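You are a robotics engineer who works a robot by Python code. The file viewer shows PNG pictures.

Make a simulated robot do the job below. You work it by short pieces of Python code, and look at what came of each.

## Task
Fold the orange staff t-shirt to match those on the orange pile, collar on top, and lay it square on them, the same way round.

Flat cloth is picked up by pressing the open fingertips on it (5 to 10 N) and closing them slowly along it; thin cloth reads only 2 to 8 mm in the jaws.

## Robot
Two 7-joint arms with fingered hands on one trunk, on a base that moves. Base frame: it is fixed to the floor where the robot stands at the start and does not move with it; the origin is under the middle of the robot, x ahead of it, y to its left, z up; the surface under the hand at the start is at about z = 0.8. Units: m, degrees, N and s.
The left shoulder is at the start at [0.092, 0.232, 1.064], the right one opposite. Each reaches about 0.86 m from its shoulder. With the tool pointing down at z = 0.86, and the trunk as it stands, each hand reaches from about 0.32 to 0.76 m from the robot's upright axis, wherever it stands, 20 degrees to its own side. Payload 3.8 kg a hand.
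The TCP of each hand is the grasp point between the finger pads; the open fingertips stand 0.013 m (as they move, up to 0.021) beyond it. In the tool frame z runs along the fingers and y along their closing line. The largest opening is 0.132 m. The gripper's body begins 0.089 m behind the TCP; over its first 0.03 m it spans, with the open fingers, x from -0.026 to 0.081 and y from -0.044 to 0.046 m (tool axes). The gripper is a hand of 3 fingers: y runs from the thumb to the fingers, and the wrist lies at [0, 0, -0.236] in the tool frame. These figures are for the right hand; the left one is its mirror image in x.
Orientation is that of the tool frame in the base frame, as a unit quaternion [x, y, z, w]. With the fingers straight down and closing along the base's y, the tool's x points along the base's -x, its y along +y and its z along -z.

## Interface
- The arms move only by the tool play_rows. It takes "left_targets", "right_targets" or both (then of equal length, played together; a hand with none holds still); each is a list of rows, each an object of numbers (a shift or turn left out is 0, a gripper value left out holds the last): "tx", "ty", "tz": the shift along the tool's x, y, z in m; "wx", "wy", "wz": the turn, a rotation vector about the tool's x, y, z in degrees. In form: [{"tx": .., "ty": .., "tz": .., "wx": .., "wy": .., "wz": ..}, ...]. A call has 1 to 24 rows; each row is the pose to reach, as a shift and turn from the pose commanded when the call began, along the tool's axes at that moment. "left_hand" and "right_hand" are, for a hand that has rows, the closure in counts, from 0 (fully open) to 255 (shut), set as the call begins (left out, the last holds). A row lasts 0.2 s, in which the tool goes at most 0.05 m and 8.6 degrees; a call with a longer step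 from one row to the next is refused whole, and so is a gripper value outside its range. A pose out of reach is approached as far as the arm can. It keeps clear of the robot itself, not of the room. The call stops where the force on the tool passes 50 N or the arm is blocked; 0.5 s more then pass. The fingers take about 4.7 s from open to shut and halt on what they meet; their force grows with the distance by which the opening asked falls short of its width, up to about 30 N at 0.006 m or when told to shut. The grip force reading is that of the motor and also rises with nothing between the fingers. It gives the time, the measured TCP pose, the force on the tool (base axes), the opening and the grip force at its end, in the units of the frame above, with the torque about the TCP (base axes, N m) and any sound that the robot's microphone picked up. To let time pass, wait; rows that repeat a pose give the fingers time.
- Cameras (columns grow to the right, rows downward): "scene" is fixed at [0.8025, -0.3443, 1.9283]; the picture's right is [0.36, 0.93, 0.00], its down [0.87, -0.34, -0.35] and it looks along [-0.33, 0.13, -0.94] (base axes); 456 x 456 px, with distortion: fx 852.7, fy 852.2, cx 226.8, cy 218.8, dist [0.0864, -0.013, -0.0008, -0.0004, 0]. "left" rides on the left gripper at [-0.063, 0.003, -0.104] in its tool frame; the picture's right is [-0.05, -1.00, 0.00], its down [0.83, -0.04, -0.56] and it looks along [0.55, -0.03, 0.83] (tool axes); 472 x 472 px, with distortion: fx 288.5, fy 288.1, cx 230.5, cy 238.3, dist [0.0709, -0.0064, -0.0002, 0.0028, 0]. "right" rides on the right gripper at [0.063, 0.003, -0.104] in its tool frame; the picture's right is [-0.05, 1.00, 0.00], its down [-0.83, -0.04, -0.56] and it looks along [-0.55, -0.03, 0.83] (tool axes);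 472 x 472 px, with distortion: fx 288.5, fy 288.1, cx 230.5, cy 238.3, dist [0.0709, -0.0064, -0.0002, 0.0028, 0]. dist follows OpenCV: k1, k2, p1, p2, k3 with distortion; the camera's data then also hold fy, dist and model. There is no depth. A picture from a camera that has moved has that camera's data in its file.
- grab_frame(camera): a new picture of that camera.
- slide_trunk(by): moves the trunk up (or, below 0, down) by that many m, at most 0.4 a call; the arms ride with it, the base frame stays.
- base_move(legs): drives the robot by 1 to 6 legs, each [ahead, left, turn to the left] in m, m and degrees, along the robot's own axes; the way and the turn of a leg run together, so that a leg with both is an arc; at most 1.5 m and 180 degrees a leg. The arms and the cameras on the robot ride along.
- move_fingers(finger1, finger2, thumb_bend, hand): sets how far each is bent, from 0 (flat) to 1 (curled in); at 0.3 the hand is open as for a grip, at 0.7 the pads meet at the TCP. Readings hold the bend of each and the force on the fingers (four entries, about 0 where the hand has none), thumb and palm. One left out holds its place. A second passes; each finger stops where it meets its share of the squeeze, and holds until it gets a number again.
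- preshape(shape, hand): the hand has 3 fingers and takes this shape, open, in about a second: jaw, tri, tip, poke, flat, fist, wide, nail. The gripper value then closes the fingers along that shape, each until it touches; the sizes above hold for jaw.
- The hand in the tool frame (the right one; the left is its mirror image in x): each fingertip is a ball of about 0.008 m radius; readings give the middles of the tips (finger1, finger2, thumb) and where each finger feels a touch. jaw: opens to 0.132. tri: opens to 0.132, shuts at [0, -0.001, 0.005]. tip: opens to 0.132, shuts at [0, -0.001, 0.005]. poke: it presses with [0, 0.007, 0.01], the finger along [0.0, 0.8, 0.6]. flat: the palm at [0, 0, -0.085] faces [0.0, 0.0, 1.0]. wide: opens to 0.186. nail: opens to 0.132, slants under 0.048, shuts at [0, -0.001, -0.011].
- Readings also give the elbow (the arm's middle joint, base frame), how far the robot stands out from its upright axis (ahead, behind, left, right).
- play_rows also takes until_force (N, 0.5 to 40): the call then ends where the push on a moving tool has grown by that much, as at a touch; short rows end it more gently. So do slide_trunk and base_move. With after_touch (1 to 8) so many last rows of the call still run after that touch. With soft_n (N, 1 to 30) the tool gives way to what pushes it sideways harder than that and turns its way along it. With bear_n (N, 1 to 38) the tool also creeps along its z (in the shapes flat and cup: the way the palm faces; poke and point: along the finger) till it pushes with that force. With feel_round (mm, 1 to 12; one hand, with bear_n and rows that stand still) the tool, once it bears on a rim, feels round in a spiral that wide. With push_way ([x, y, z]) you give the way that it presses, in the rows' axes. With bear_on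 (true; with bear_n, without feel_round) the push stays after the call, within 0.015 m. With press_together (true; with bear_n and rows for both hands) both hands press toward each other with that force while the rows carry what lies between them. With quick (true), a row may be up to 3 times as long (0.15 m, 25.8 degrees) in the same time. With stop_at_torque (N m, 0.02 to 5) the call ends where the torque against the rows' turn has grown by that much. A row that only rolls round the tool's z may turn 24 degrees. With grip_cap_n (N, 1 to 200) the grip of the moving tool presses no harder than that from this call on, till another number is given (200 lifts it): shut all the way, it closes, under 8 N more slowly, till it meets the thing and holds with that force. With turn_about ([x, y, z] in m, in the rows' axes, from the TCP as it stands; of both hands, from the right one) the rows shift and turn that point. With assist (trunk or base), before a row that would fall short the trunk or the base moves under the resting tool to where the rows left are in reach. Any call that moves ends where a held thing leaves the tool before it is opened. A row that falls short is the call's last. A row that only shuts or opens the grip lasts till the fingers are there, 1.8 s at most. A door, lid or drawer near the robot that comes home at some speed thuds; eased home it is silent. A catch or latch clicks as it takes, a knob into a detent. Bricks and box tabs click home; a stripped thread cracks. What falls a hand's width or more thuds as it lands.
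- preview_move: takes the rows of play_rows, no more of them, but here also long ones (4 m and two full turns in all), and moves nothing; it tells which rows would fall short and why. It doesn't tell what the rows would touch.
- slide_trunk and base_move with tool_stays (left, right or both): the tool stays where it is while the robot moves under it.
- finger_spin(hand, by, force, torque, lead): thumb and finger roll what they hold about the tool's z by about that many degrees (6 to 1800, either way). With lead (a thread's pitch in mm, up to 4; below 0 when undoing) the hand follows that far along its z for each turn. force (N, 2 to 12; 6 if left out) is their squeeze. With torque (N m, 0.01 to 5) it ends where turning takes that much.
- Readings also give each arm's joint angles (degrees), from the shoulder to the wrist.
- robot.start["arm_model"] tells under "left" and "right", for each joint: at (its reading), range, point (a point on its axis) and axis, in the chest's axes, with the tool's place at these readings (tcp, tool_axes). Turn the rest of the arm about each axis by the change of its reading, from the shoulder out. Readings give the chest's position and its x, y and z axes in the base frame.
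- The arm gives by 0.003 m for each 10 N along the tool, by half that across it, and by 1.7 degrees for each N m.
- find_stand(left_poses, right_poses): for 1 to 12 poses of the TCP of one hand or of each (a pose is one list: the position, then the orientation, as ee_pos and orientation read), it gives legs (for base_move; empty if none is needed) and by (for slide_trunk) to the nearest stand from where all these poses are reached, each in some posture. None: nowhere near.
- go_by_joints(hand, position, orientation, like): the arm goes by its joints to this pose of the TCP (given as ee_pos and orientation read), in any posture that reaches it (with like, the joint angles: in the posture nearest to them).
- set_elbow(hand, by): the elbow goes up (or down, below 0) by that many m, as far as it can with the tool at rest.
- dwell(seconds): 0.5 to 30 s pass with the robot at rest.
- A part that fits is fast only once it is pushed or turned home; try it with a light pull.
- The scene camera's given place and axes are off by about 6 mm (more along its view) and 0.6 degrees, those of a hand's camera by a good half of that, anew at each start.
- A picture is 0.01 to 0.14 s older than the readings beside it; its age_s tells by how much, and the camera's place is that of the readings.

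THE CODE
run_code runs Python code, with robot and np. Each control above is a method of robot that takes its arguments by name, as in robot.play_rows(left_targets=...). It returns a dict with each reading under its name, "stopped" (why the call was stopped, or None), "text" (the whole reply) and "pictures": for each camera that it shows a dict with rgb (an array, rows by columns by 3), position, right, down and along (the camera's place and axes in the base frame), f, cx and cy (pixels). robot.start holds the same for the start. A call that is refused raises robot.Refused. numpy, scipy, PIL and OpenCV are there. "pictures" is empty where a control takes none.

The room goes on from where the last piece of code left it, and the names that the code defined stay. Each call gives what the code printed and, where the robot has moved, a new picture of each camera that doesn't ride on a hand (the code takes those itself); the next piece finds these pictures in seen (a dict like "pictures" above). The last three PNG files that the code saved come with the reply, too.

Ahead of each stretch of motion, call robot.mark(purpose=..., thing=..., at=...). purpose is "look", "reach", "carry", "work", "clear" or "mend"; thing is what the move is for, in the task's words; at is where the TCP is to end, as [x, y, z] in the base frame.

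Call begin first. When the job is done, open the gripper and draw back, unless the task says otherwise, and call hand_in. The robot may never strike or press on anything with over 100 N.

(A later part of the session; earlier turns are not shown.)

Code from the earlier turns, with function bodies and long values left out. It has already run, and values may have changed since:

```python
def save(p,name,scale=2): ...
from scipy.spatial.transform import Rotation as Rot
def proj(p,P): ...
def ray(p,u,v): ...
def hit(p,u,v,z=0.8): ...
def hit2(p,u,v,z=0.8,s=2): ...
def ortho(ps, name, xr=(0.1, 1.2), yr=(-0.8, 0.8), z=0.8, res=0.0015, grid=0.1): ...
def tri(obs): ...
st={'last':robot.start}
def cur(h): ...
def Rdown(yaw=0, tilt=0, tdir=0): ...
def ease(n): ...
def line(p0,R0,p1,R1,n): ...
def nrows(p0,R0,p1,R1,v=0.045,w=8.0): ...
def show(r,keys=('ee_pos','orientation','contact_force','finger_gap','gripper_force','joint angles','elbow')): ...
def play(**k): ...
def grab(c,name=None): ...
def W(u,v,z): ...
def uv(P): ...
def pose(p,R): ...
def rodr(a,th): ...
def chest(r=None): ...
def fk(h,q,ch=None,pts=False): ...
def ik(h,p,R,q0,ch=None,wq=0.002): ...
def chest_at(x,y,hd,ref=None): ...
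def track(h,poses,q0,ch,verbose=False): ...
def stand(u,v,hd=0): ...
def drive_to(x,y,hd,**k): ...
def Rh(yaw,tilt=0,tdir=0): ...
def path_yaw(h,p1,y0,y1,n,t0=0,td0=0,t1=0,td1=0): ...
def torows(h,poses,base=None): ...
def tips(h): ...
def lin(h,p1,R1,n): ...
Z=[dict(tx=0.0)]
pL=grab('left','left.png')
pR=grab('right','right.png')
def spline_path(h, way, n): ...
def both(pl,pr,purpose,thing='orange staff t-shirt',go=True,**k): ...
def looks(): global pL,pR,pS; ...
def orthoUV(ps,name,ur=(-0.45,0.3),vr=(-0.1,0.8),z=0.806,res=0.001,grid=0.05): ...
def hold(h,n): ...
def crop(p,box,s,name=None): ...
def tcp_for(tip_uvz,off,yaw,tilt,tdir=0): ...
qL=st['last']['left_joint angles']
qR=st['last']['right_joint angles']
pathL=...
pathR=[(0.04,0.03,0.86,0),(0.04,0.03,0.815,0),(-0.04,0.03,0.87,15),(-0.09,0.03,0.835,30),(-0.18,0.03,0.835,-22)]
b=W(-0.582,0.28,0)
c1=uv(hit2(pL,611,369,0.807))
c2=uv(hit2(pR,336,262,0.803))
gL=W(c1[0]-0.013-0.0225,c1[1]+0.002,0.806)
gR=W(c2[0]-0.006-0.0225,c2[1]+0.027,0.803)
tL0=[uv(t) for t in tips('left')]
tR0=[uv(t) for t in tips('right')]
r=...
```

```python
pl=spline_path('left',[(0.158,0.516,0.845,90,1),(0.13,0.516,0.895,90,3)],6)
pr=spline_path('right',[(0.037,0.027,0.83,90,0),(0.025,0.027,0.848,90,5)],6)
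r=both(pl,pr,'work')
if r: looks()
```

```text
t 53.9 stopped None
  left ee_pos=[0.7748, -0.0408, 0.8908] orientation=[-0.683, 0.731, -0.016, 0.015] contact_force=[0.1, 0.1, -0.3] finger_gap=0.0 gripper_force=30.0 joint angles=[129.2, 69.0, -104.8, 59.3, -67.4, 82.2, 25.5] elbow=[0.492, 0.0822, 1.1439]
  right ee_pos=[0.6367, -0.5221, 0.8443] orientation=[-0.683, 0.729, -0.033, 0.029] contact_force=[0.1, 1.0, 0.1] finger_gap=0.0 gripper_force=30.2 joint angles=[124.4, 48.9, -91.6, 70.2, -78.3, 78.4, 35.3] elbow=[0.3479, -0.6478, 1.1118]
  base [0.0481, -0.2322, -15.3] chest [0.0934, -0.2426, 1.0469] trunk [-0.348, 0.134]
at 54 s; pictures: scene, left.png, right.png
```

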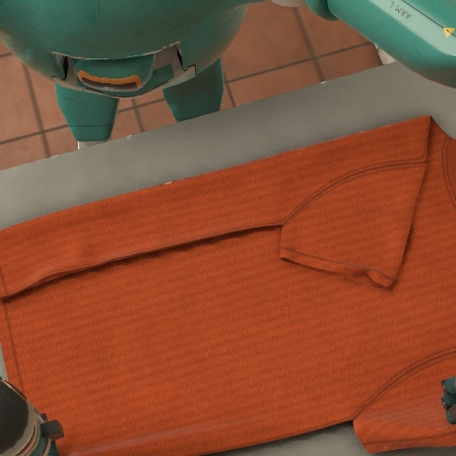

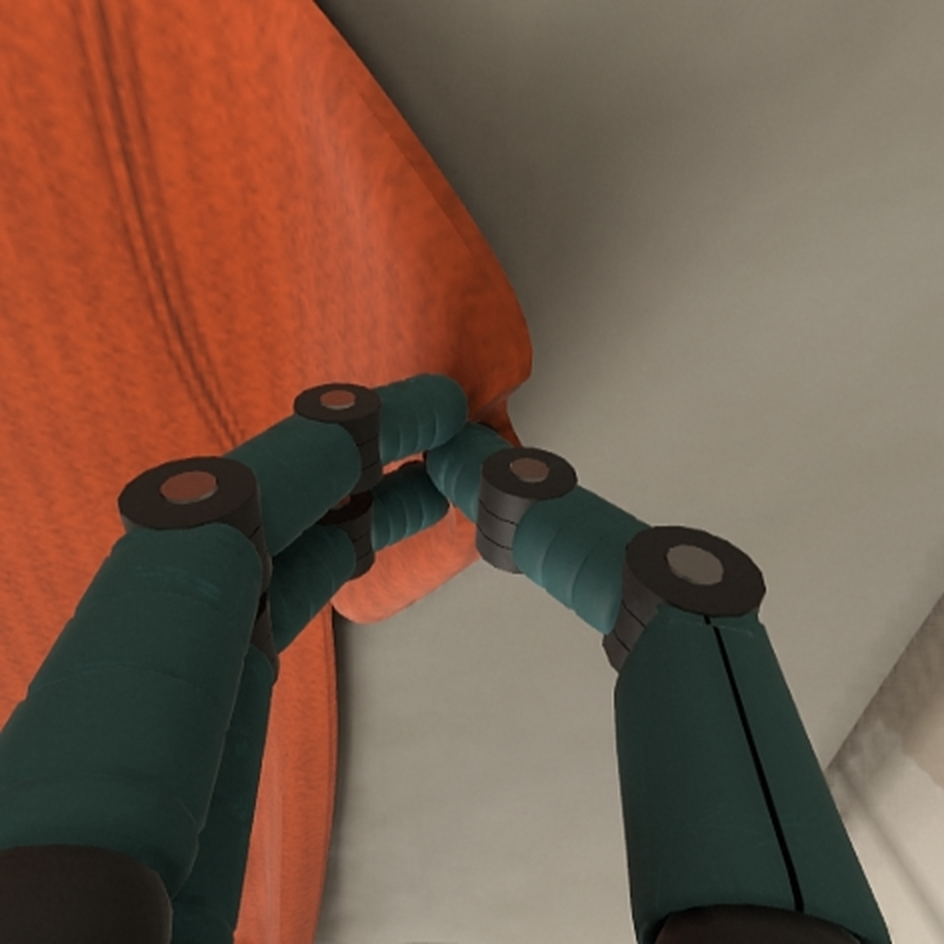

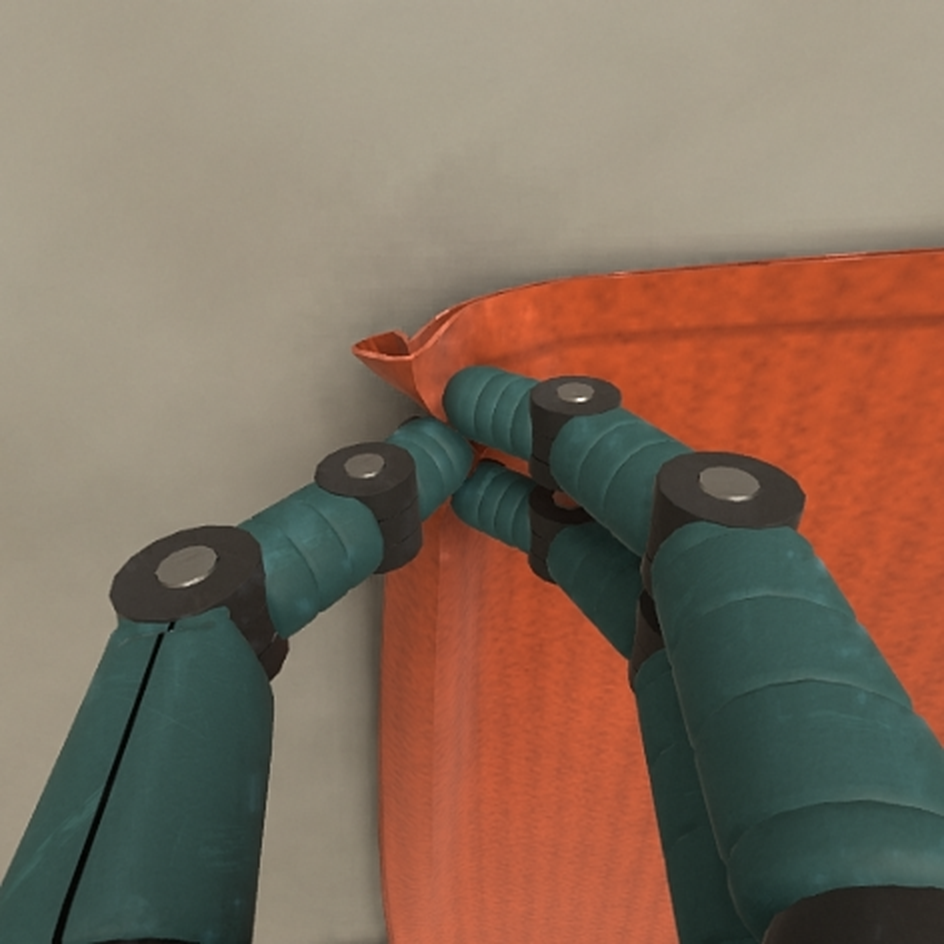

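```python
pl=spline_path('left',[(0.07,0.516,0.948,90,6),(-0.01,0.516,0.965,90,8),(-0.10,0.516,0.925,90,7),(-0.164,0.516,0.843,90,4)],16)
pr=spline_path('right',[(0.0,0.027,0.864,90,12),(-0.03,0.027,0.867,90,20),(-0.06,0.027,0.855,90,26),(-0.080,0.027,0.835,90,30)],16)
r=both(pl,pr,'work')
if r: looks(); orthoUV([pS],'o.png');
```

```text
t 57.6 stopped None
  left ee_pos=[0.4796, -0.0197, 0.8417] orientation=[-0.682, 0.73, -0.026, 0.024] contact_force=[0.0, -0.1, 0.0] finger_gap=0.0 gripper_force=29.8 joint angles=[134.5, 109.5, -106.8, 141.1, -86.4, 76.1, 68.8] elbow=[0.3429, 0.2488, 1.1377]
  right ee_pos=[0.5311, -0.5152, 0.8342] orientation=[-0.661, 0.706, -0.188, 0.175] contact_force=[-2.3, 1.8, 1.2] finger_gap=0.0 gripper_force=29.9 joint angles=[123.1, 73.0, -95.3, 125.1, -115.4, 62.8, 76.9] elbow=[0.2519, -0.7429, 1.126]
  base [0.0481, -0.2322, -15.3] chest [0.0936, -0.2425, 1.0467] trunk [-0.348, 0.134]
at 58 s; pictures: scene, left.png, right.png, o.png
```

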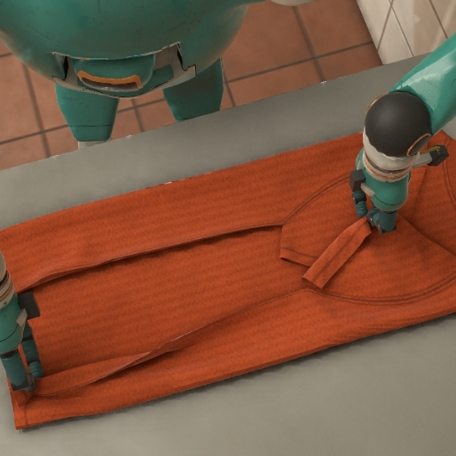

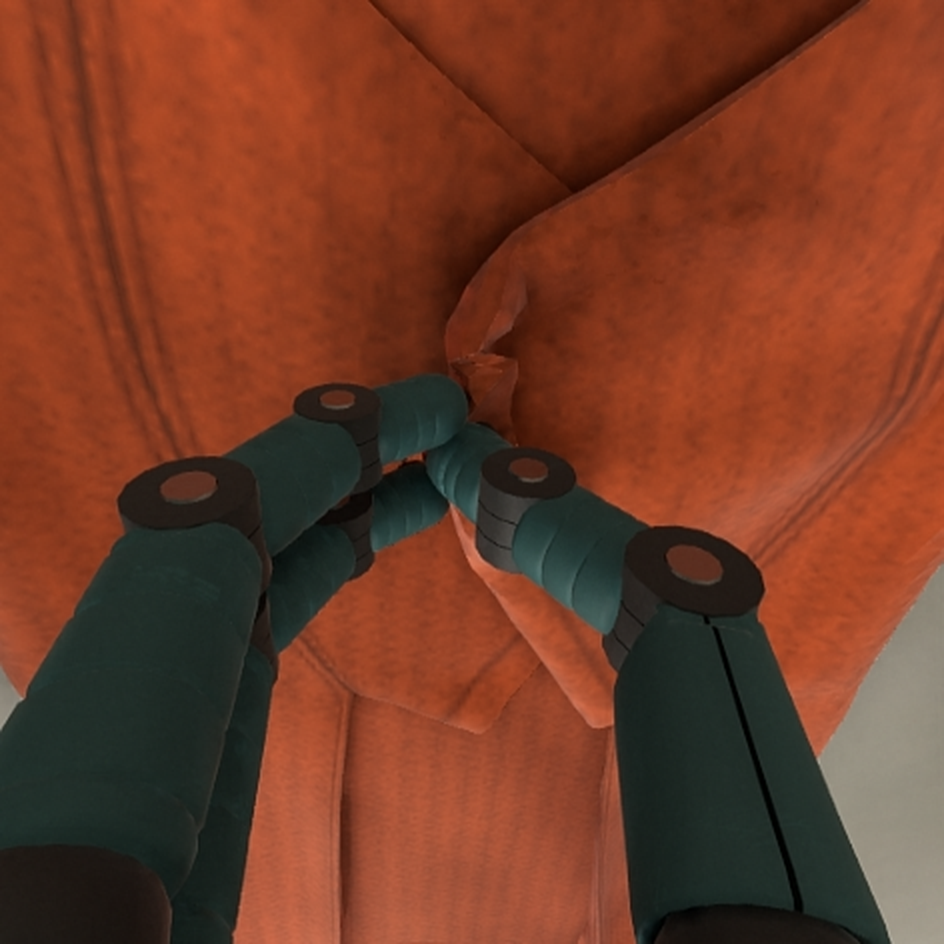

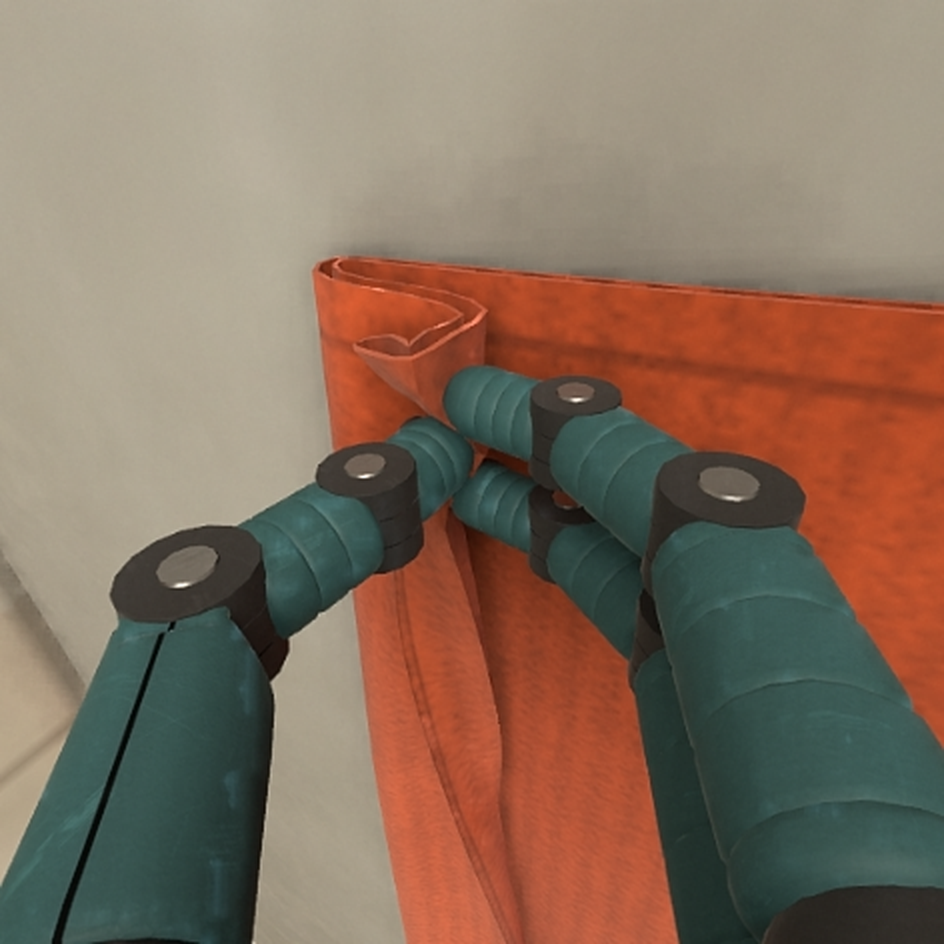

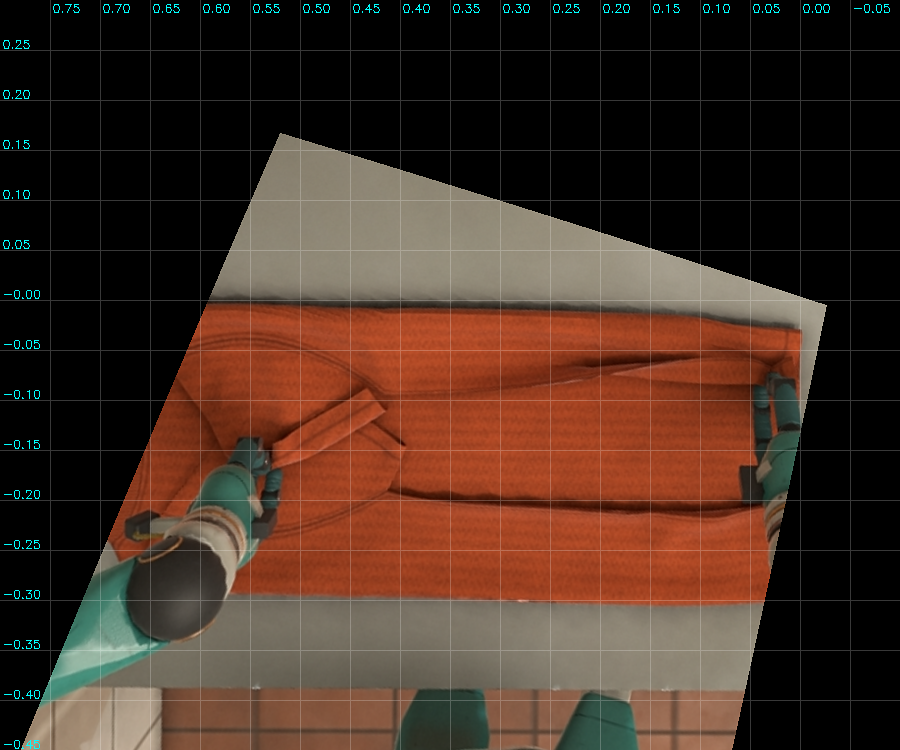

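```python
r=both(spline_path('left',[(-0.177,0.516,0.838,90,0)],2),None,'work')
tL=[0,-0.0317,0.0048]; tR=[0,-0.029,0.004]
pl=hold('left',2)+spline_path('left',[tcp_for((-0.14,0.512,0.852),tL,90,-8),tcp_for((-0.108,0.503,0.85),tL,90,-18),tcp_for((-0.108,0.50,0.828),tL,90,-22)],11)
pr=hold('right',2)+spline_path('right',[tcp_for((-0.055,0.035,0.858),tR,90,12),tcp_for((-0.032,0.055,0.85),tR,90,-10),tcp_for((-0.034,0.06,0.823),tR,90,-22)],11)
r=both(pl,pr,'work',left_hand=168,right_hand=178)
if r: looks(); orthoUV([pS],'o.png'); print([uv(t) for t in tips('left')],[uv(t) for t in tips('right')])
```

```text
t 58.3 stopped None
  left ee_pos=[0.467, -0.0217, 0.8384] orientation=[-0.683, 0.731, -0.003, -0.001] contact_force=[0.1, -0.1, 0.0] finger_gap=0.0 gripper_force=30.0 joint angles=[133.9, 108.7, -106.8, 140.4, -82.9, 76.6, 67.9] elbow=[0.3469, 0.2469, 1.138]
  right ee_pos=[0.5312, -0.5152, 0.8346] orientation=[-0.661, 0.706, -0.187, 0.175] contact_force=[-2.5, 1.8, 1.0] finger_gap=0.0 gripper_force=29.9 joint angles=[123.1, 73.0, -95.3, 125.1, -115.3, 62.8, 76.9] elbow=[0.2519, -0.7429, 1.126]
  base [0.0481, -0.2322, -15.3] chest [0.0935, -0.2425, 1.0467] trunk [-0.348, 0.134]
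t 62.6 stopped None
  left ee_pos=[0.508, -0.0385, 0.8441] orientation=[-0.671, 0.717, 0.14, -0.127] contact_force=[0.1, -0.3, 0.1] finger_gap=0.0459 gripper_force=0.1 joint angles=[135.2, 90.4, -113.5, 112.2, -59.5, 84.3, 51.2] elbow=[0.425, 0.1821, 1.1551]
  right ee_pos=[0.5542, -0.4829, 0.8369] orientation=[-0.67, 0.717, 0.141, -0.13] contact_force=[1.1, -0.6, -0.4] finger_gap=0.0402 gripper_force=0.1 joint angles=[123.8, 40.4, -93.7, 60.4, -62.0, 99.1, 33.0] elbow=[0.3711, -0.6081, 1.0961]
  base [0.0481, -0.2322, -15.3] chest [0.0937, -0.2426, 1.0464] trunk [-0.348, 0.134]
[array([-0.1653,  0.5134,  0.8511]), array([-0.1656,  0.4885,  0.8501]), array([-0.1066,  0.5014,  0.8281])] [array([-0.0874,  0.0484,  0.8424]), array([-0.087 ,  0.0722,  0.8423]), array([-0.0334,  0.0605,  0.8218])]
at 63 s; pictures: scene, left.png, right.png, o.png
```

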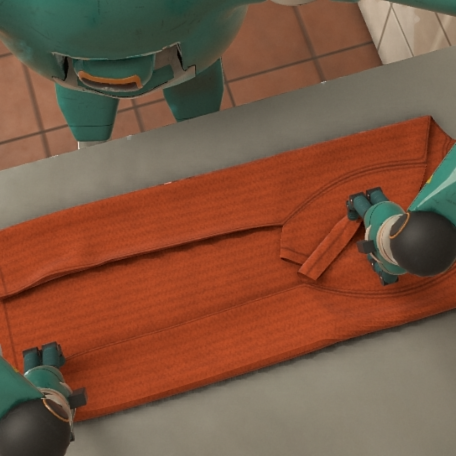

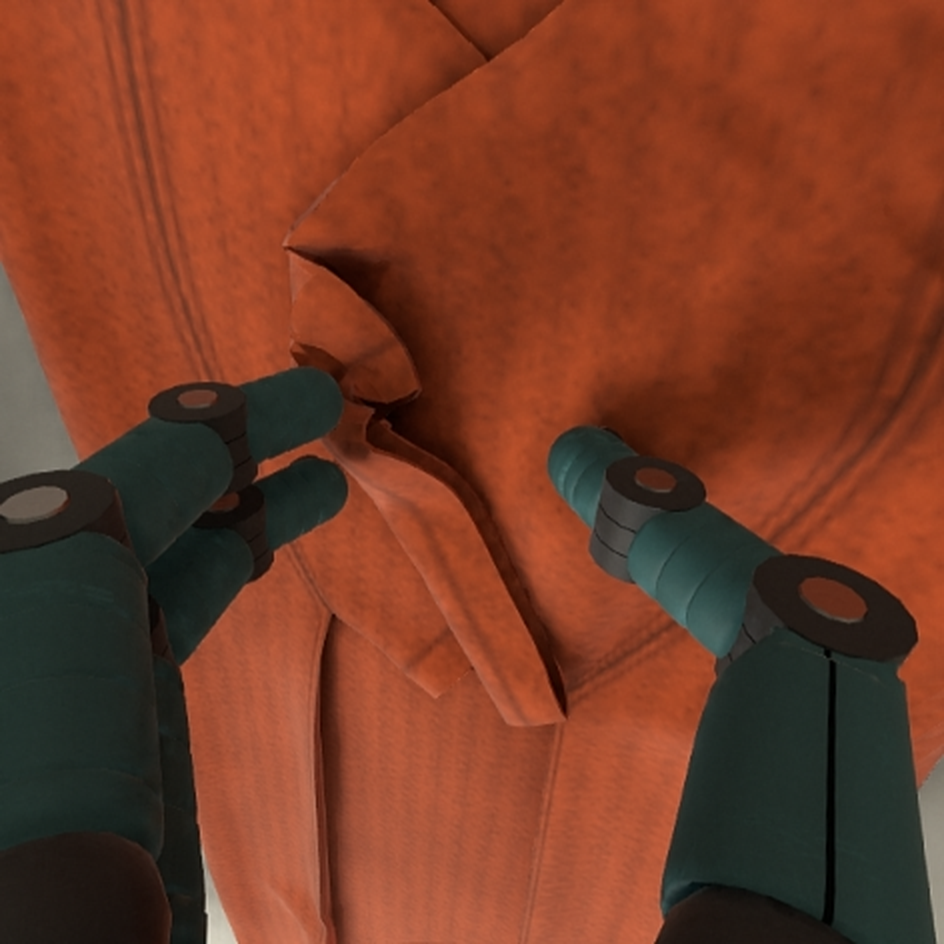

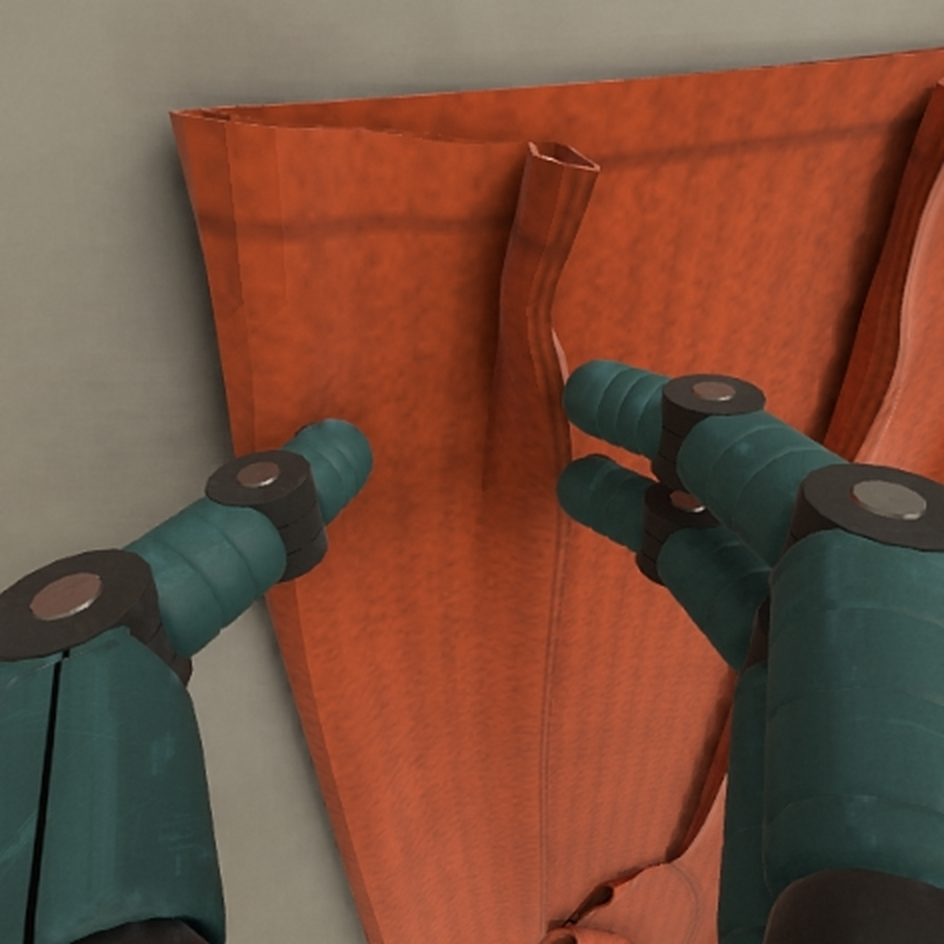

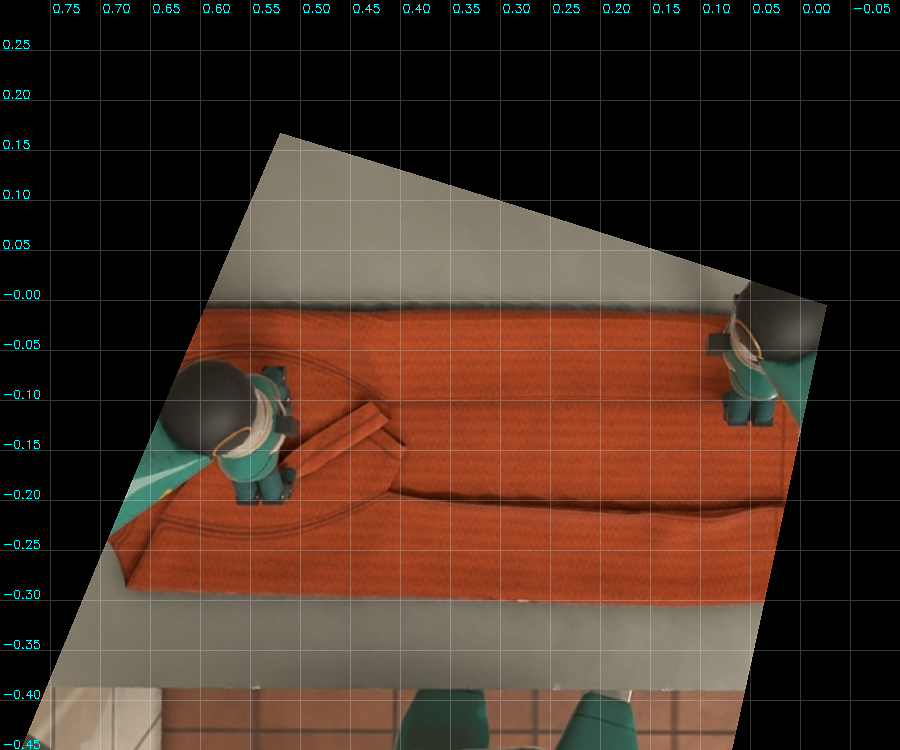

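```python
pl=spline_path('left',[tcp_for((-0.14,0.503,0.829),tL,90,-22),tcp_for((-0.235,0.503,0.827),tL,90,-26),tcp_for((-0.252,0.50,0.85),tL,90,-27),tcp_for((-0.225,0.46,0.92),tL,80,-15)],16)
pr=spline_path('right',[tcp_for((-0.065,0.035,0.822),tR,90,-22),tcp_for((-0.125,0.03,0.820),tR,90,-22),tcp_for((-0.145,0.03,0.84),tR,90,-20),tcp_for((-0.17,0.04,0.91),tR,100,-8)],16)
r=both(pl,pr,'work')
if r: looks(); orthoUV([pS],'o.png');
```

```text
t 66.2 stopped None
  left ee_pos=[0.3869, -0.0667, 0.9332] orientation=[-0.611, 0.78, 0.089, -0.098] contact_force=[-0.1, -0.2, -0.1] finger_gap=0.0459 gripper_force=0.1 joint angles=[150.9, 100.7, -103.8, 139.2, -52.2, 89.3, 66.2] elbow=[0.374, 0.2181, 1.1719]
  right ee_pos=[0.4134, -0.4994, 0.9182] orientation=[0.743, -0.666, -0.054, 0.042] contact_force=[0.6, -0.1, -0.2] finger_gap=0.0402 gripper_force=0.1 joint angles=[133.7, 72.1, -88.5, 115.4, -63.9, 88.8, 48.0] elbow=[0.251, -0.7281, 1.17]
  base [0.0481, -0.2322, -15.3] chest [0.0932, -0.2426, 1.0472] trunk [-0.348, 0.134]
at 66 s; pictures: scene, left.png, right.png, o.png
```

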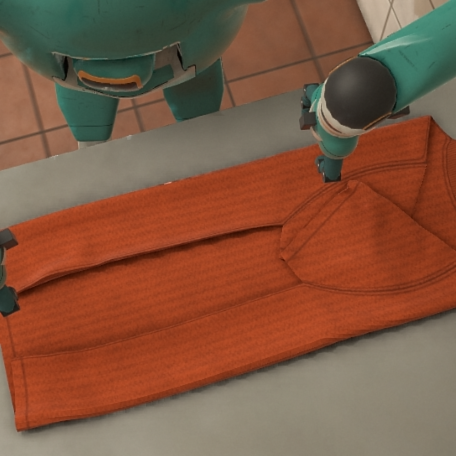

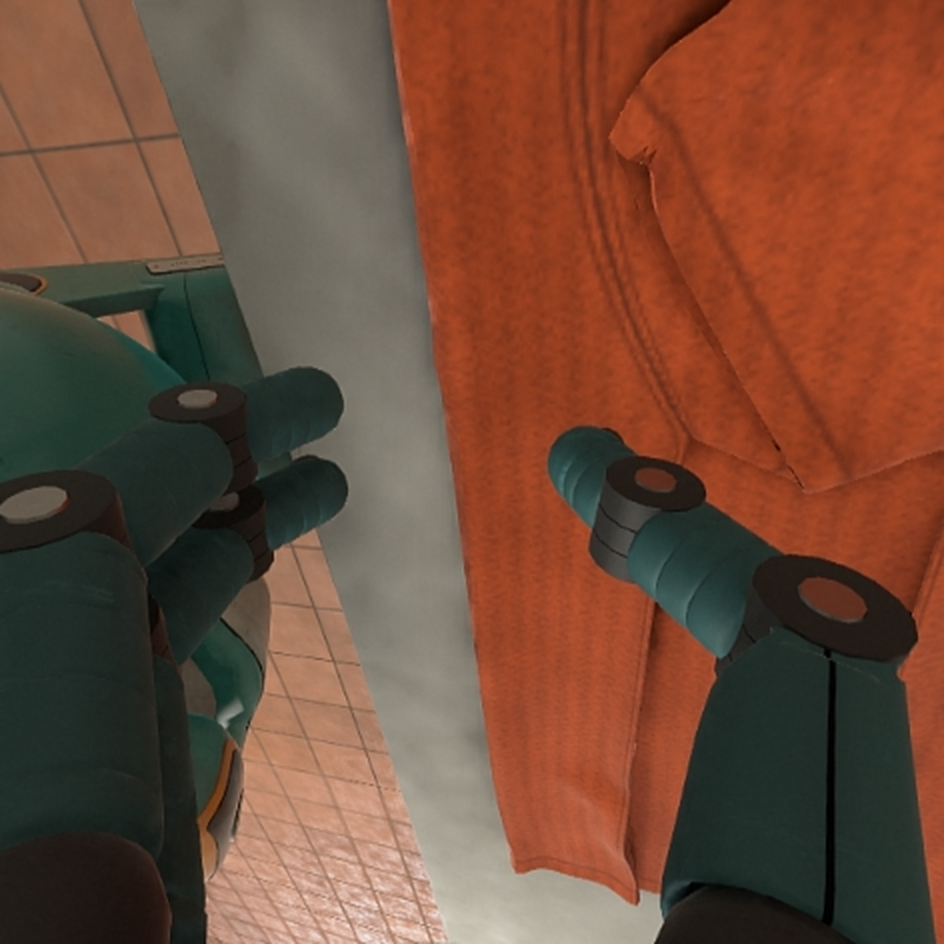

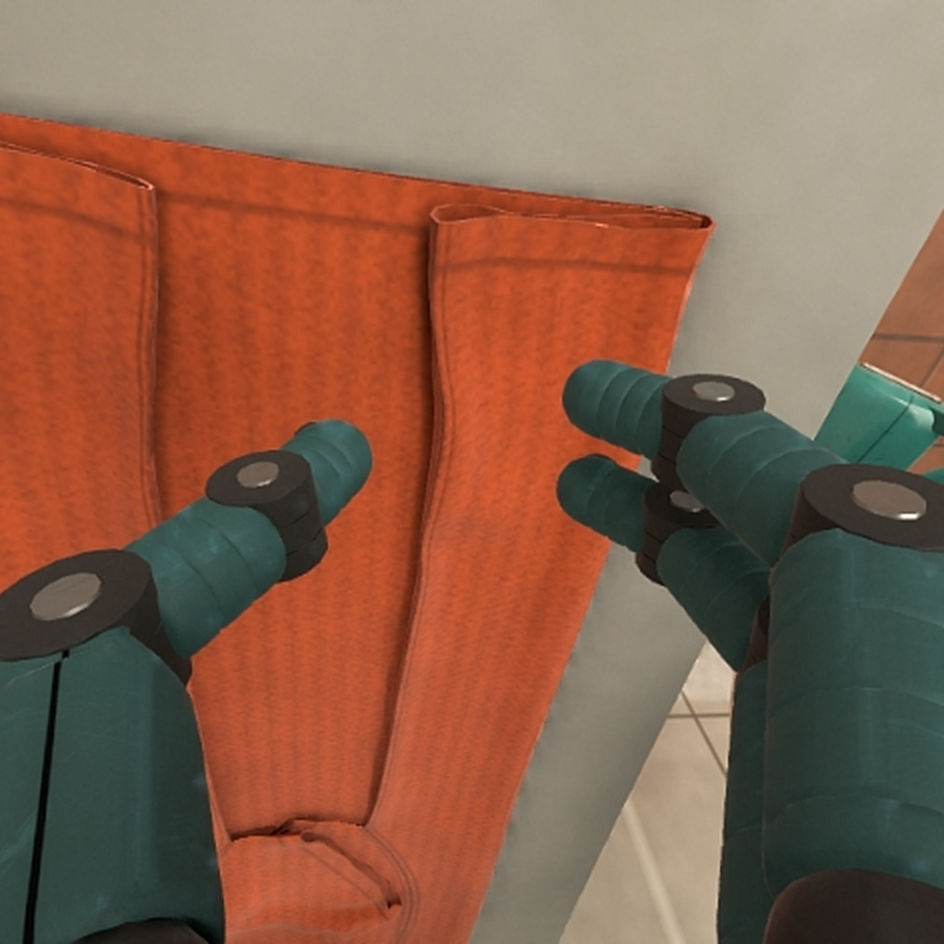

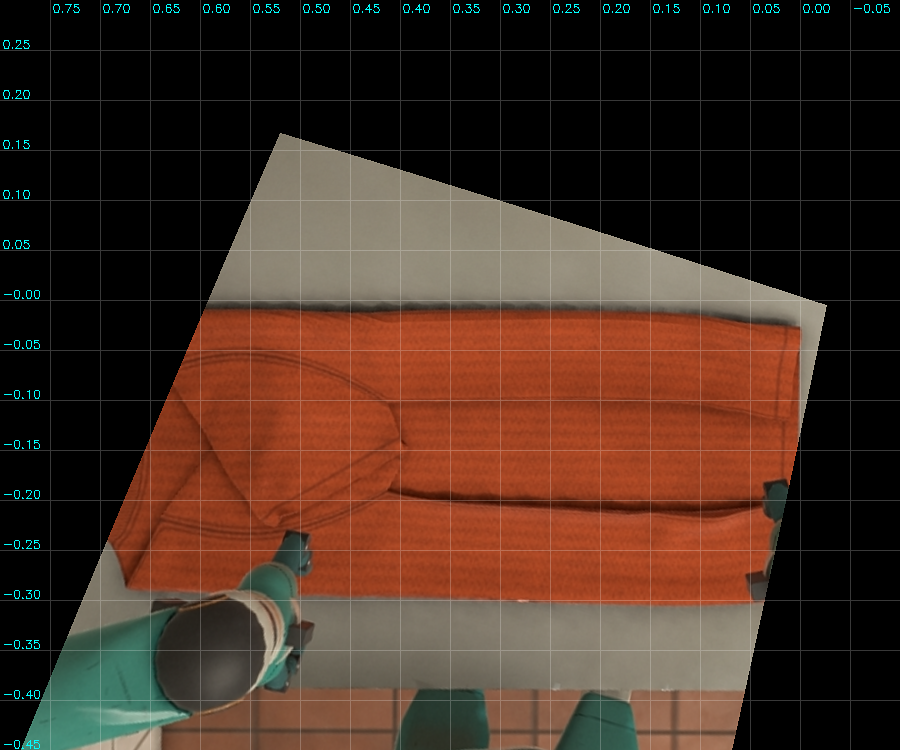

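```python
def emul(seq):
    # seq: list of (stand(u,v,hd), Lpose, Rpose) ; pose=(u,v,z,yaw,tilt,tdir)
    bx,by,bh=st['last']['robot x, y, heading']; Rb=Rot.from_euler('z',bh,degrees=True); pl=[];pr=[]
    for (su,sv,hd),l,r_ in seq:
        Rs=Rot.from_euler('z',hd-3.8,degrees=True); T=Rb*Rs.inv(); s0=W(su,sv,0)
        for w,o in((l,pl),(r_,pr)): o.append((np.array([bx,by,0])+T.apply(W(*w[:3])-s0),T*Rh(*w[3:])))
    print(robot.preview_move(left_targets=torows('left',pl),right_targets=torows('right',pr))['text'].split('\nleft fingertips')[0])
print('hem',uv(hit2(pR,713,222,0.806)),uv(hit2(pR,432,212,0.81)),uv(hit2(pR,155,188,.808)),uv(hit2(pR,300,162,.803)))
A=(-0.64,0.10,0); B=(-0.64,0.46,0)
uL,uR=-0.06,-0.262
seq=[(A,(-0.1,0.15,0.93,45,0,0),(-0.25,-0.05,0.92,140,0,0)),
     (A,(uL,0.03,0.86,0,0,0),(uR,0.03,0.86,180,0,0)),
     (A,(uL,0.03,0.818,0,0,0),(uR,0.03,0.818,180,0,0)),
     (A,(uL,0.17,0.99,0,0,0),(uR,0.17,0.99,180,0,0)),
     (B,(uL,0.53,0.99,0,0,0),(uR,0.53,0.99,180,0,0)),
     (B,(uL,0.65,0.84,0,15,-90),(uR,0.65,0.84,180,15,-90)),
     (B,(uL,0.62,0.84,0,20,90),(uR,0.62,0.84,180,20,90)),
     (B,(uL,0.73,0.84,0,20,90),(uR,0.73,0.84,180,20,90)),
     (B,(uL,0.6,0.9,0,0,90),(uR,0.6,0.9,180,0,90)),
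     (B,(uL,0.37,0.82,0,0,90),(uR,0.37,0.82,180,0,90))]
emul(seq)
seq2=[(s,l,r_[:3]+({140:45,180:0}[r_[3]],)+r_[4:]) for s,l,r_ in seq]
emul(seq2)
```

```text
hem [-0.3014  0.0024  0.806 ] [-0.1995  0.0075  0.81  ] [-0.1143  0.0109  0.808 ] [-0.157 -0.001  0.803]
every row is in reach
every row is in reach
at 66 s; pictures: scene
```

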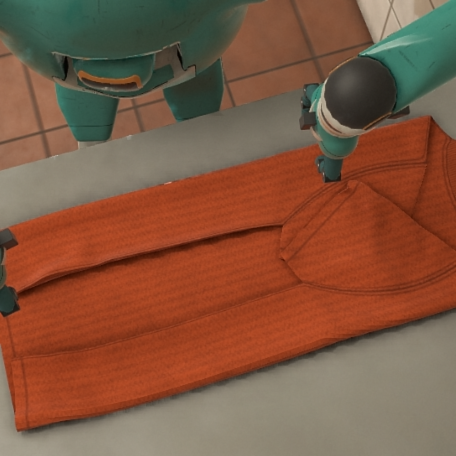

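```python
b=W(-0.64,0.10,0)
robot.mark(purpose='reach',thing='orange staff t-shirt',at=W(-0.066,0.034,0.82).tolist())
r=drive_to(b[0],b[1],-3.8)
if r['stopped'] is None:
    r=both(spline_path('left',[(-0.13,0.17,0.92,40,-4),(-0.066,0.034,0.855,0,0)],15),spline_path('right',[(-0.245,-0.02,0.90,45,-2),(-0.258,0.034,0.855,0,0)],15),'reach',left_hand=186,right_hand=186)
    if r: looks(); print([uv(t) for t in tips('left')],[uv(t) for t in tips('right')])
```

```text
t 68.8 stopped None
  left ee_pos=[0.2759, -0.1741, 0.9332] orientation=[-0.69, 0.712, 0.078, -0.107] contact_force=[0.1, -0.4, 0.0] finger_gap=0.0459 gripper_force=0.1 joint angles=[150.8, 100.7, -103.8, 139.2, -52.2, 89.3, 66.2] elbow=[0.204, 0.102, 1.172]
  right ee_pos=[0.392, -0.5917, 0.9177] orientation=[0.809, -0.584, -0.049, 0.047] contact_force=[0.7, 0.1, 0.0] finger_gap=0.0402 gripper_force=0.1 joint angles=[133.7, 72.1, -88.6, 115.4, -63.9, 88.8, 48.0] elbow=[0.281, -0.849, 1.17]
  base [-0.0249, -0.4044, -3.6] chest [0.0254, -0.4071, 1.0471] trunk [-0.348, 0.133]
Traceback (most recent call last):
  File "code37", line 6, in <module>
    r=both(spline_path('left',[(-0.13,0.17,0.92,40,-4),(-0.066,0.034,0.855,0,0)],15),spline_path('right',[(-0.245,-0.02,0.90,45,-2),(-0.258,0.034,0.855,0,0)],15),'reach',left_hand=186,right_hand=186)
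  File "code22", line 15, in both
    return play(**a,**k)
  File "code3", line 32, in play
    r=robot.play_rows(**k); st['last']=r; show(r); return r
Refused: row 4 steps farther than a row can; nothing moved
at 69 s; pictures: scene
```

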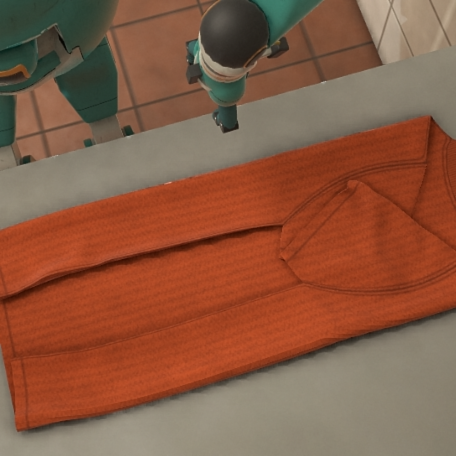

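```python
def steps(h,pp):
    q=[cur(h)]+pp; return max(np.linalg.norm(b[0]-a[0]) for a,b in zip(q,q[1:])),max(np.degrees((a[1].inv()*b[1]).magnitude()) for a,b in zip(q,q[1:]))
def fit(wl,wr,nmin=4,vmax=0.046):
    for n in range(nmin,25):
        pl=spline_path('left',wl,n) if wl else None; pr=spline_path('right',wr,n) if wr else None
        s=[steps(h,p) for h,p in(('left',pl),('right',pr)) if p]
        if all(a<vmax and b<8.3 for a,b in s): break
    print('rows',n,s); return pl,pr
r=both(*fit([(-0.13,0.17,0.92,40,-4),(-0.066,0.034,0.855,0,0)],[(-0.245,-0.02,0.90,45,-2),(-0.258,0.034,0.855,0,0)],15),'reach',left_hand=186,right_hand=186)
if r: looks(); print([uv(t) for t in tips('left')],[uv(t) for t in tips('right')])
```

```text
rows 21 [(np.float64(0.032051495612618594), np.float64(6.696124080323193)), (np.float64(0.010501572361417475), np.float64(7.960263361616061))]
t 73.4 stopped None
  left ee_pos=[0.546, -0.5095, 0.855] orientation=[0.034, 0.999, 0.0, -0.001] contact_force=[0.0, 0.2, -0.1] finger_gap=0.0351 gripper_force=0.1 joint angles=[131.5, 23.6, -92.5, 59.2, -70.7, 82.7, -29.2] elbow=[0.395, -0.2531, 1.1203]
  right ee_pos=[0.3543, -0.4963, 0.855] orientation=[0.036, 0.999, -0.001, -0.002] contact_force=[0.1, 0.0, 0.4] finger_gap=0.0366 gripper_force=0.1 joint angles=[162.7, 48.6, -126.8, 125.7, -60.0, 47.8, 172.5] elbow=[0.2839, -0.716, 1.2809]
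  base [-0.0249, -0.4046, -3.6] chest [0.0253, -0.4073, 1.0473] trunk [-0.348, 0.133]
[array([-0.0536,  0.0588,  0.8501]), array([-0.0778,  0.0598,  0.8504]), array([-0.0649,  0.0066,  0.8504])] [array([-0.2697,  0.0604,  0.8493]), array([-0.2453,  0.0602,  0.8505]), array([-0.2584,  0.0074,  0.8511])]
at 73 s; pictures: scene, left.png, right.png
```

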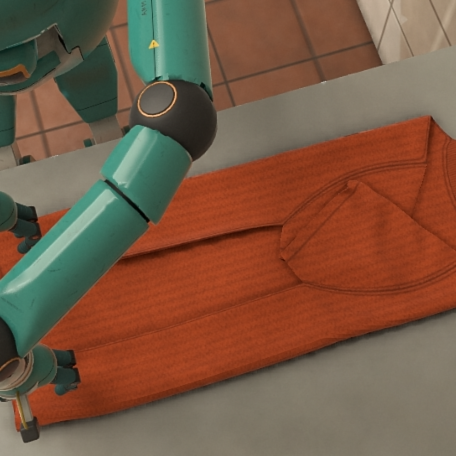

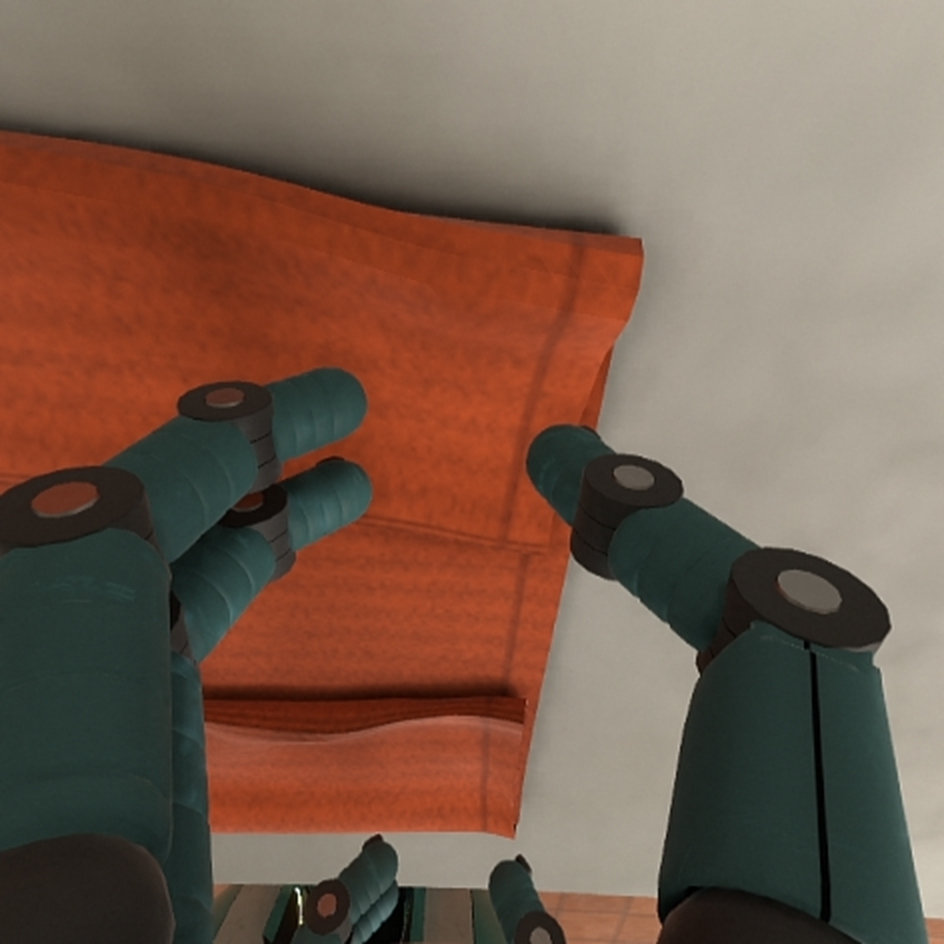

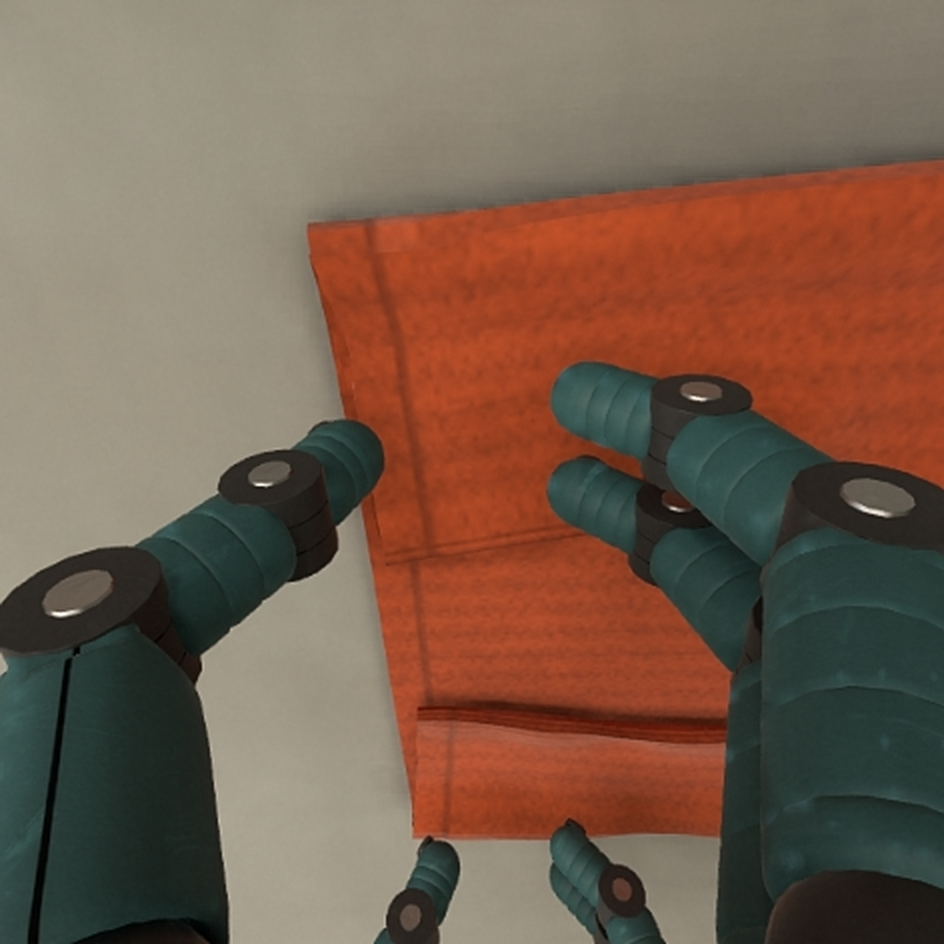

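```python
print('L',uv(hit2(pL,641,238,0.812)),uv(hit2(pL,598,420,0.807)),uv(hit2(pL,545,550,0.81)),'R',uv(hit2(pR,308,224,0.808)),uv(hit2(pR,345,415,.803)),uv(hit2(pR,385,562,.808)))
uL,uR=-0.066,-0.258
for yr in (0,15,25):
  seq=[(A,(uL,0.034,0.818,0,0,0),(uR,0.034,0.818,0,0,0)),
     (A,(uL,0.07,0.88,0,0,0),(uR,0.07,0.88,yr/2,0,0)),
     (A,(uL,0.12,0.94,0,0,0),(uR,0.12,0.94,yr,0,0)),
     (A,(uL,0.17,0.99,0,0,0),(uR,0.17,0.99,yr,0,0)),
     (B,(uL,0.53,0.99,0,0,0),(uR,0.53,0.99,yr,0,0)),
     (B,(uL,0.60,0.92,0,8,-90),(uR,0.60,0.92,yr,8,-90)),
     (B,(uL,0.66,0.84,0,15,-90),(uR,0.66,0.84,yr,15,-90)),
     (B,(uL,0.64,0.86,0,0,90),(uR,0.64,0.86,yr,0,90)),
     (B,(uL,0.62,0.84,0,-20,90),(uR,0.62,0.84,yr,-20,90)),
     (B,(uL,0.62,0.84,0,20,90),(uR,0.62,0.84,yr,20,90)),
     (B,(uL,0.73,0.84,0,20,90),(uR,0.73,0.84,yr,20,90)),
     (B,(uL,0.6,0.9,0,0,90),(uR,0.6,0.9,yr,0,90)),
     (B,(uL,0.37,0.82,0,0,90),(uR,0.37,0.82,0,0,90))]
  print(yr); emul(seq)
q=st['last']['right_joint angles']
track('right',[(W(*s[2][:3])+ (W(A[0],A[1],0)-W(s[0][0],s[0][1],0)),Rh(0,*s[2][4:])) for s in seq],q,stand(*A),True);
```

```text
L [-0.0309 -0.0066  0.812 ] [-0.0818 -0.0072  0.807 ] [-0.1302  0.0025  0.81  ] R [-0.2955 -0.0015  0.808 ] [-0.2418 -0.0028  0.803 ] [-0.1868  0.0027  0.808 ]
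0
every row is in reach
15
every row is in reach
25
every row is in reach
    [-0.258  0.034  0.818] [ 165.   39. -136.  125.  -58.   35.  170.] 0.0 0.0 [ 0.29 -0.67  1.29]
    [-0.258  0.07   0.88 ] [ 168.   42. -127.  120.  -49.   47.  167.] 0.0 0.0 [ 0.27 -0.68  1.3 ]
    [-0.258  0.12   0.94 ] [ 168.   40. -116.  111.  -44.   60.  168.] 0.0 0.0 [ 0.27 -0.66  1.31]
    [-0.258  0.17   0.99 ] [ 168.   35. -108.   99.  -40.   70.  168.] 0.0 0.0 [ 0.27 -0.63  1.31]
    [-0.258  0.17   0.99 ] [ 168.   35. -108.   99.  -40.   70.  168.] 0.0 0.0 [ 0.27 -0.63  1.31]
    [-0.258  0.24   0.92 ] [ 163.   14. -110.   82.  -40.   73.  170.] 0.0 0.0 [ 0.28 -0.52  1.26]
    [-0.258  0.3    0.84 ] [ 154.   -7. -113.   57.  -41.   80.  168.] 0.0 0.0 [ 0.28 -0.43  1.17]
    [-0.258  0.28   0.86 ] [ 160.    9. -114.   82.  -39.   58.  170.] 0.0 0.0 [ 0.29 -0.5   1.24]
    [-0.258  0.26   0.84 ] [ 158.   -4. -118.   65.  -37.   80.  167.] 0.0 0.0 [ 0.27 -0.44  1.19]
    [-0.258  0.26   0.84 ] [ 160.   22. -121.  104.  -43.   26.  170.] 0.0 0.0 [ 0.3  -0.57  1.26]
    [-0.258  0.37   0.84 ] [ 156.    6. -114.   80.  -39.   36.  169.] 0.0 0.0 [ 0.3  -0.49  1.21]
    [-0.258  0.24   0.9  ] [ 166.   17. -116.   91.  -35.   57.  167.] 0.0 0.0 [ 0.28 -0.54  1.28]
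    [-0.258  0.01   0.82 ] [ 168.   40. -142.  128.  -55.   32.  165.] 0.0 0.0 [ 0.27 -0.68  1.3 ]
at 73 s; pictures: scene
```

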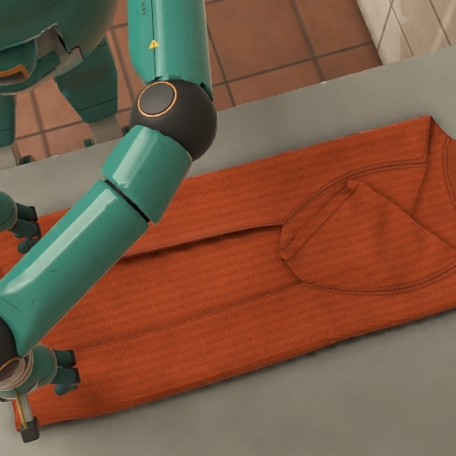

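```python
gL=W(-0.068,0.033,0.808); gR=W(-0.256,0.034,0.805)
robot.mark(purpose='reach',thing='orange staff t-shirt',at=[float(gL[0]),float(gL[1]),0.82])
r=play(left_targets=torows('left',lin('left',gL,Rh(0),9)),right_targets=torows('right',lin('right',gR,Rh(6,1,-90),9)),until_force=3)
robot.mark(purpose='work',thing='orange staff t-shirt',at=cur('left')[0].tolist())
r=play(left_targets=Z*3,right_targets=Z*3,bear_n=8)
tL0=[uv(t) for t in tips('left')]; tR0=[uv(t) for t in tips('right')]; print(tL0,tR0)
if min(r['left_contact_force'][2],r['right_contact_force'][2])>4.5:
    r=play(left_targets=Z*5,right_targets=Z*5,bear_n=8,left_hand=255,right_hand=255)
    print([uv(t) for t in tips('left')],[uv(t) for t in tips('right')])
looks(); orthoUV([pS],'o.png');
```

```text
t 75.6 stopped stopped in row 8 (left hand): the force on the tool changed by as much as was asked; the commanded pose now lies on the row's line, as far along as the tool got
  left ee_pos=[0.5444, -0.5089, 0.8235] orientation=[0.033, 0.999, -0.001, 0.0] contact_force=[-0.1, 0.2, 1.4] finger_gap=0.036 gripper_force=0.1 joint angles=[128.9, 23.1, -93.5, 60.3, -72.4, 79.9, -28.2] elbow=[0.3981, -0.252, 1.1028]
  right ee_pos=[0.3549, -0.4962, 0.8204] orientation=[-0.006, 1.0, -0.005, 0.0] contact_force=[0.0, 0.2, 0.4] finger_gap=0.0366 gripper_force=0.1 joint angles=[159.0, 45.3, -128.6, 125.9, -66.0, 43.8, 172.3] elbow=[0.3019, -0.702, 1.2649]
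  base [-0.0249, -0.4046, -3.6] chest [0.0252, -0.407, 1.0473] trunk [-0.348, 0.133]
t 76.7 stopped None
  left ee_pos=[0.5441, -0.5088, 0.8227] orientation=[0.033, 0.999, -0.003, 0.001] contact_force=[0.2, 0.5, 7.3] finger_gap=0.0354 gripper_force=0.1 joint angles=[128.7, 23.3, -93.5, 60.6, -72.6, 79.5, -28.0] elbow=[0.3981, -0.2511, 1.1031]
  right ee_pos=[0.3551, -0.4947, 0.8171] orientation=[-0.01, 1.0, -0.004, 0.002] contact_force=[0.1, -0.5, 7.1] finger_gap=0.0363 gripper_force=0.0 joint angles=[158.6, 44.9, -128.7, 125.7, -66.7, 43.3, 172.4] elbow=[0.304, -0.7001, 1.2629]
  base [-0.0249, -0.4046, -3.6] chest [0.0245, -0.4066, 1.0474] trunk [-0.348, 0.133]
[array([-0.0556,  0.0594,  0.8177]), array([-0.0798,  0.0604,  0.8179]), array([-0.0668,  0.0072,  0.8183])] [array([-0.2714,  0.0585,  0.8125]), array([-0.2469,  0.0616,  0.8123]), array([-0.2552,  0.0091,  0.8133])]
t 80.0 stopped None
  left ee_pos=[0.5441, -0.5086, 0.8224] orientation=[0.033, 0.999, -0.001, 0.002] contact_force=[-0.7, 0.7, 7.9] finger_gap=0.0024 gripper_force=30.0 joint angles=[128.8, 23.2, -93.5, 60.6, -72.7, 79.5, -28.0] elbow=[0.3981, -0.2511, 1.1031]
  right ee_pos=[0.3559, -0.4947, 0.816] orientation=[-0.01, 1.0, -0.004, 0.002] contact_force=[1.0, 0.6, 6.9] finger_gap=0.0057 gripper_force=29.4 joint angles=[158.4, 44.7, -128.8, 125.7, -66.9, 43.1, 172.5] elbow=[0.304, -0.6993, 1.2631]
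  base [-0.0249, -0.4046, -3.6] chest [0.0245, -0.4065, 1.0474] trunk [-0.348, 0.133]
[array([-0.0555,  0.0417,  0.8176]), array([-0.0803,  0.0411,  0.8177]), array([-0.0682,  0.0231,  0.8184])] [array([-0.2687,  0.038 ,  0.8121]), array([-0.2451,  0.0404,  0.8123]), array([-0.2556,  0.0244,  0.8135])]
at 80 s; pictures: scene, left.png, right.png, o.png
```

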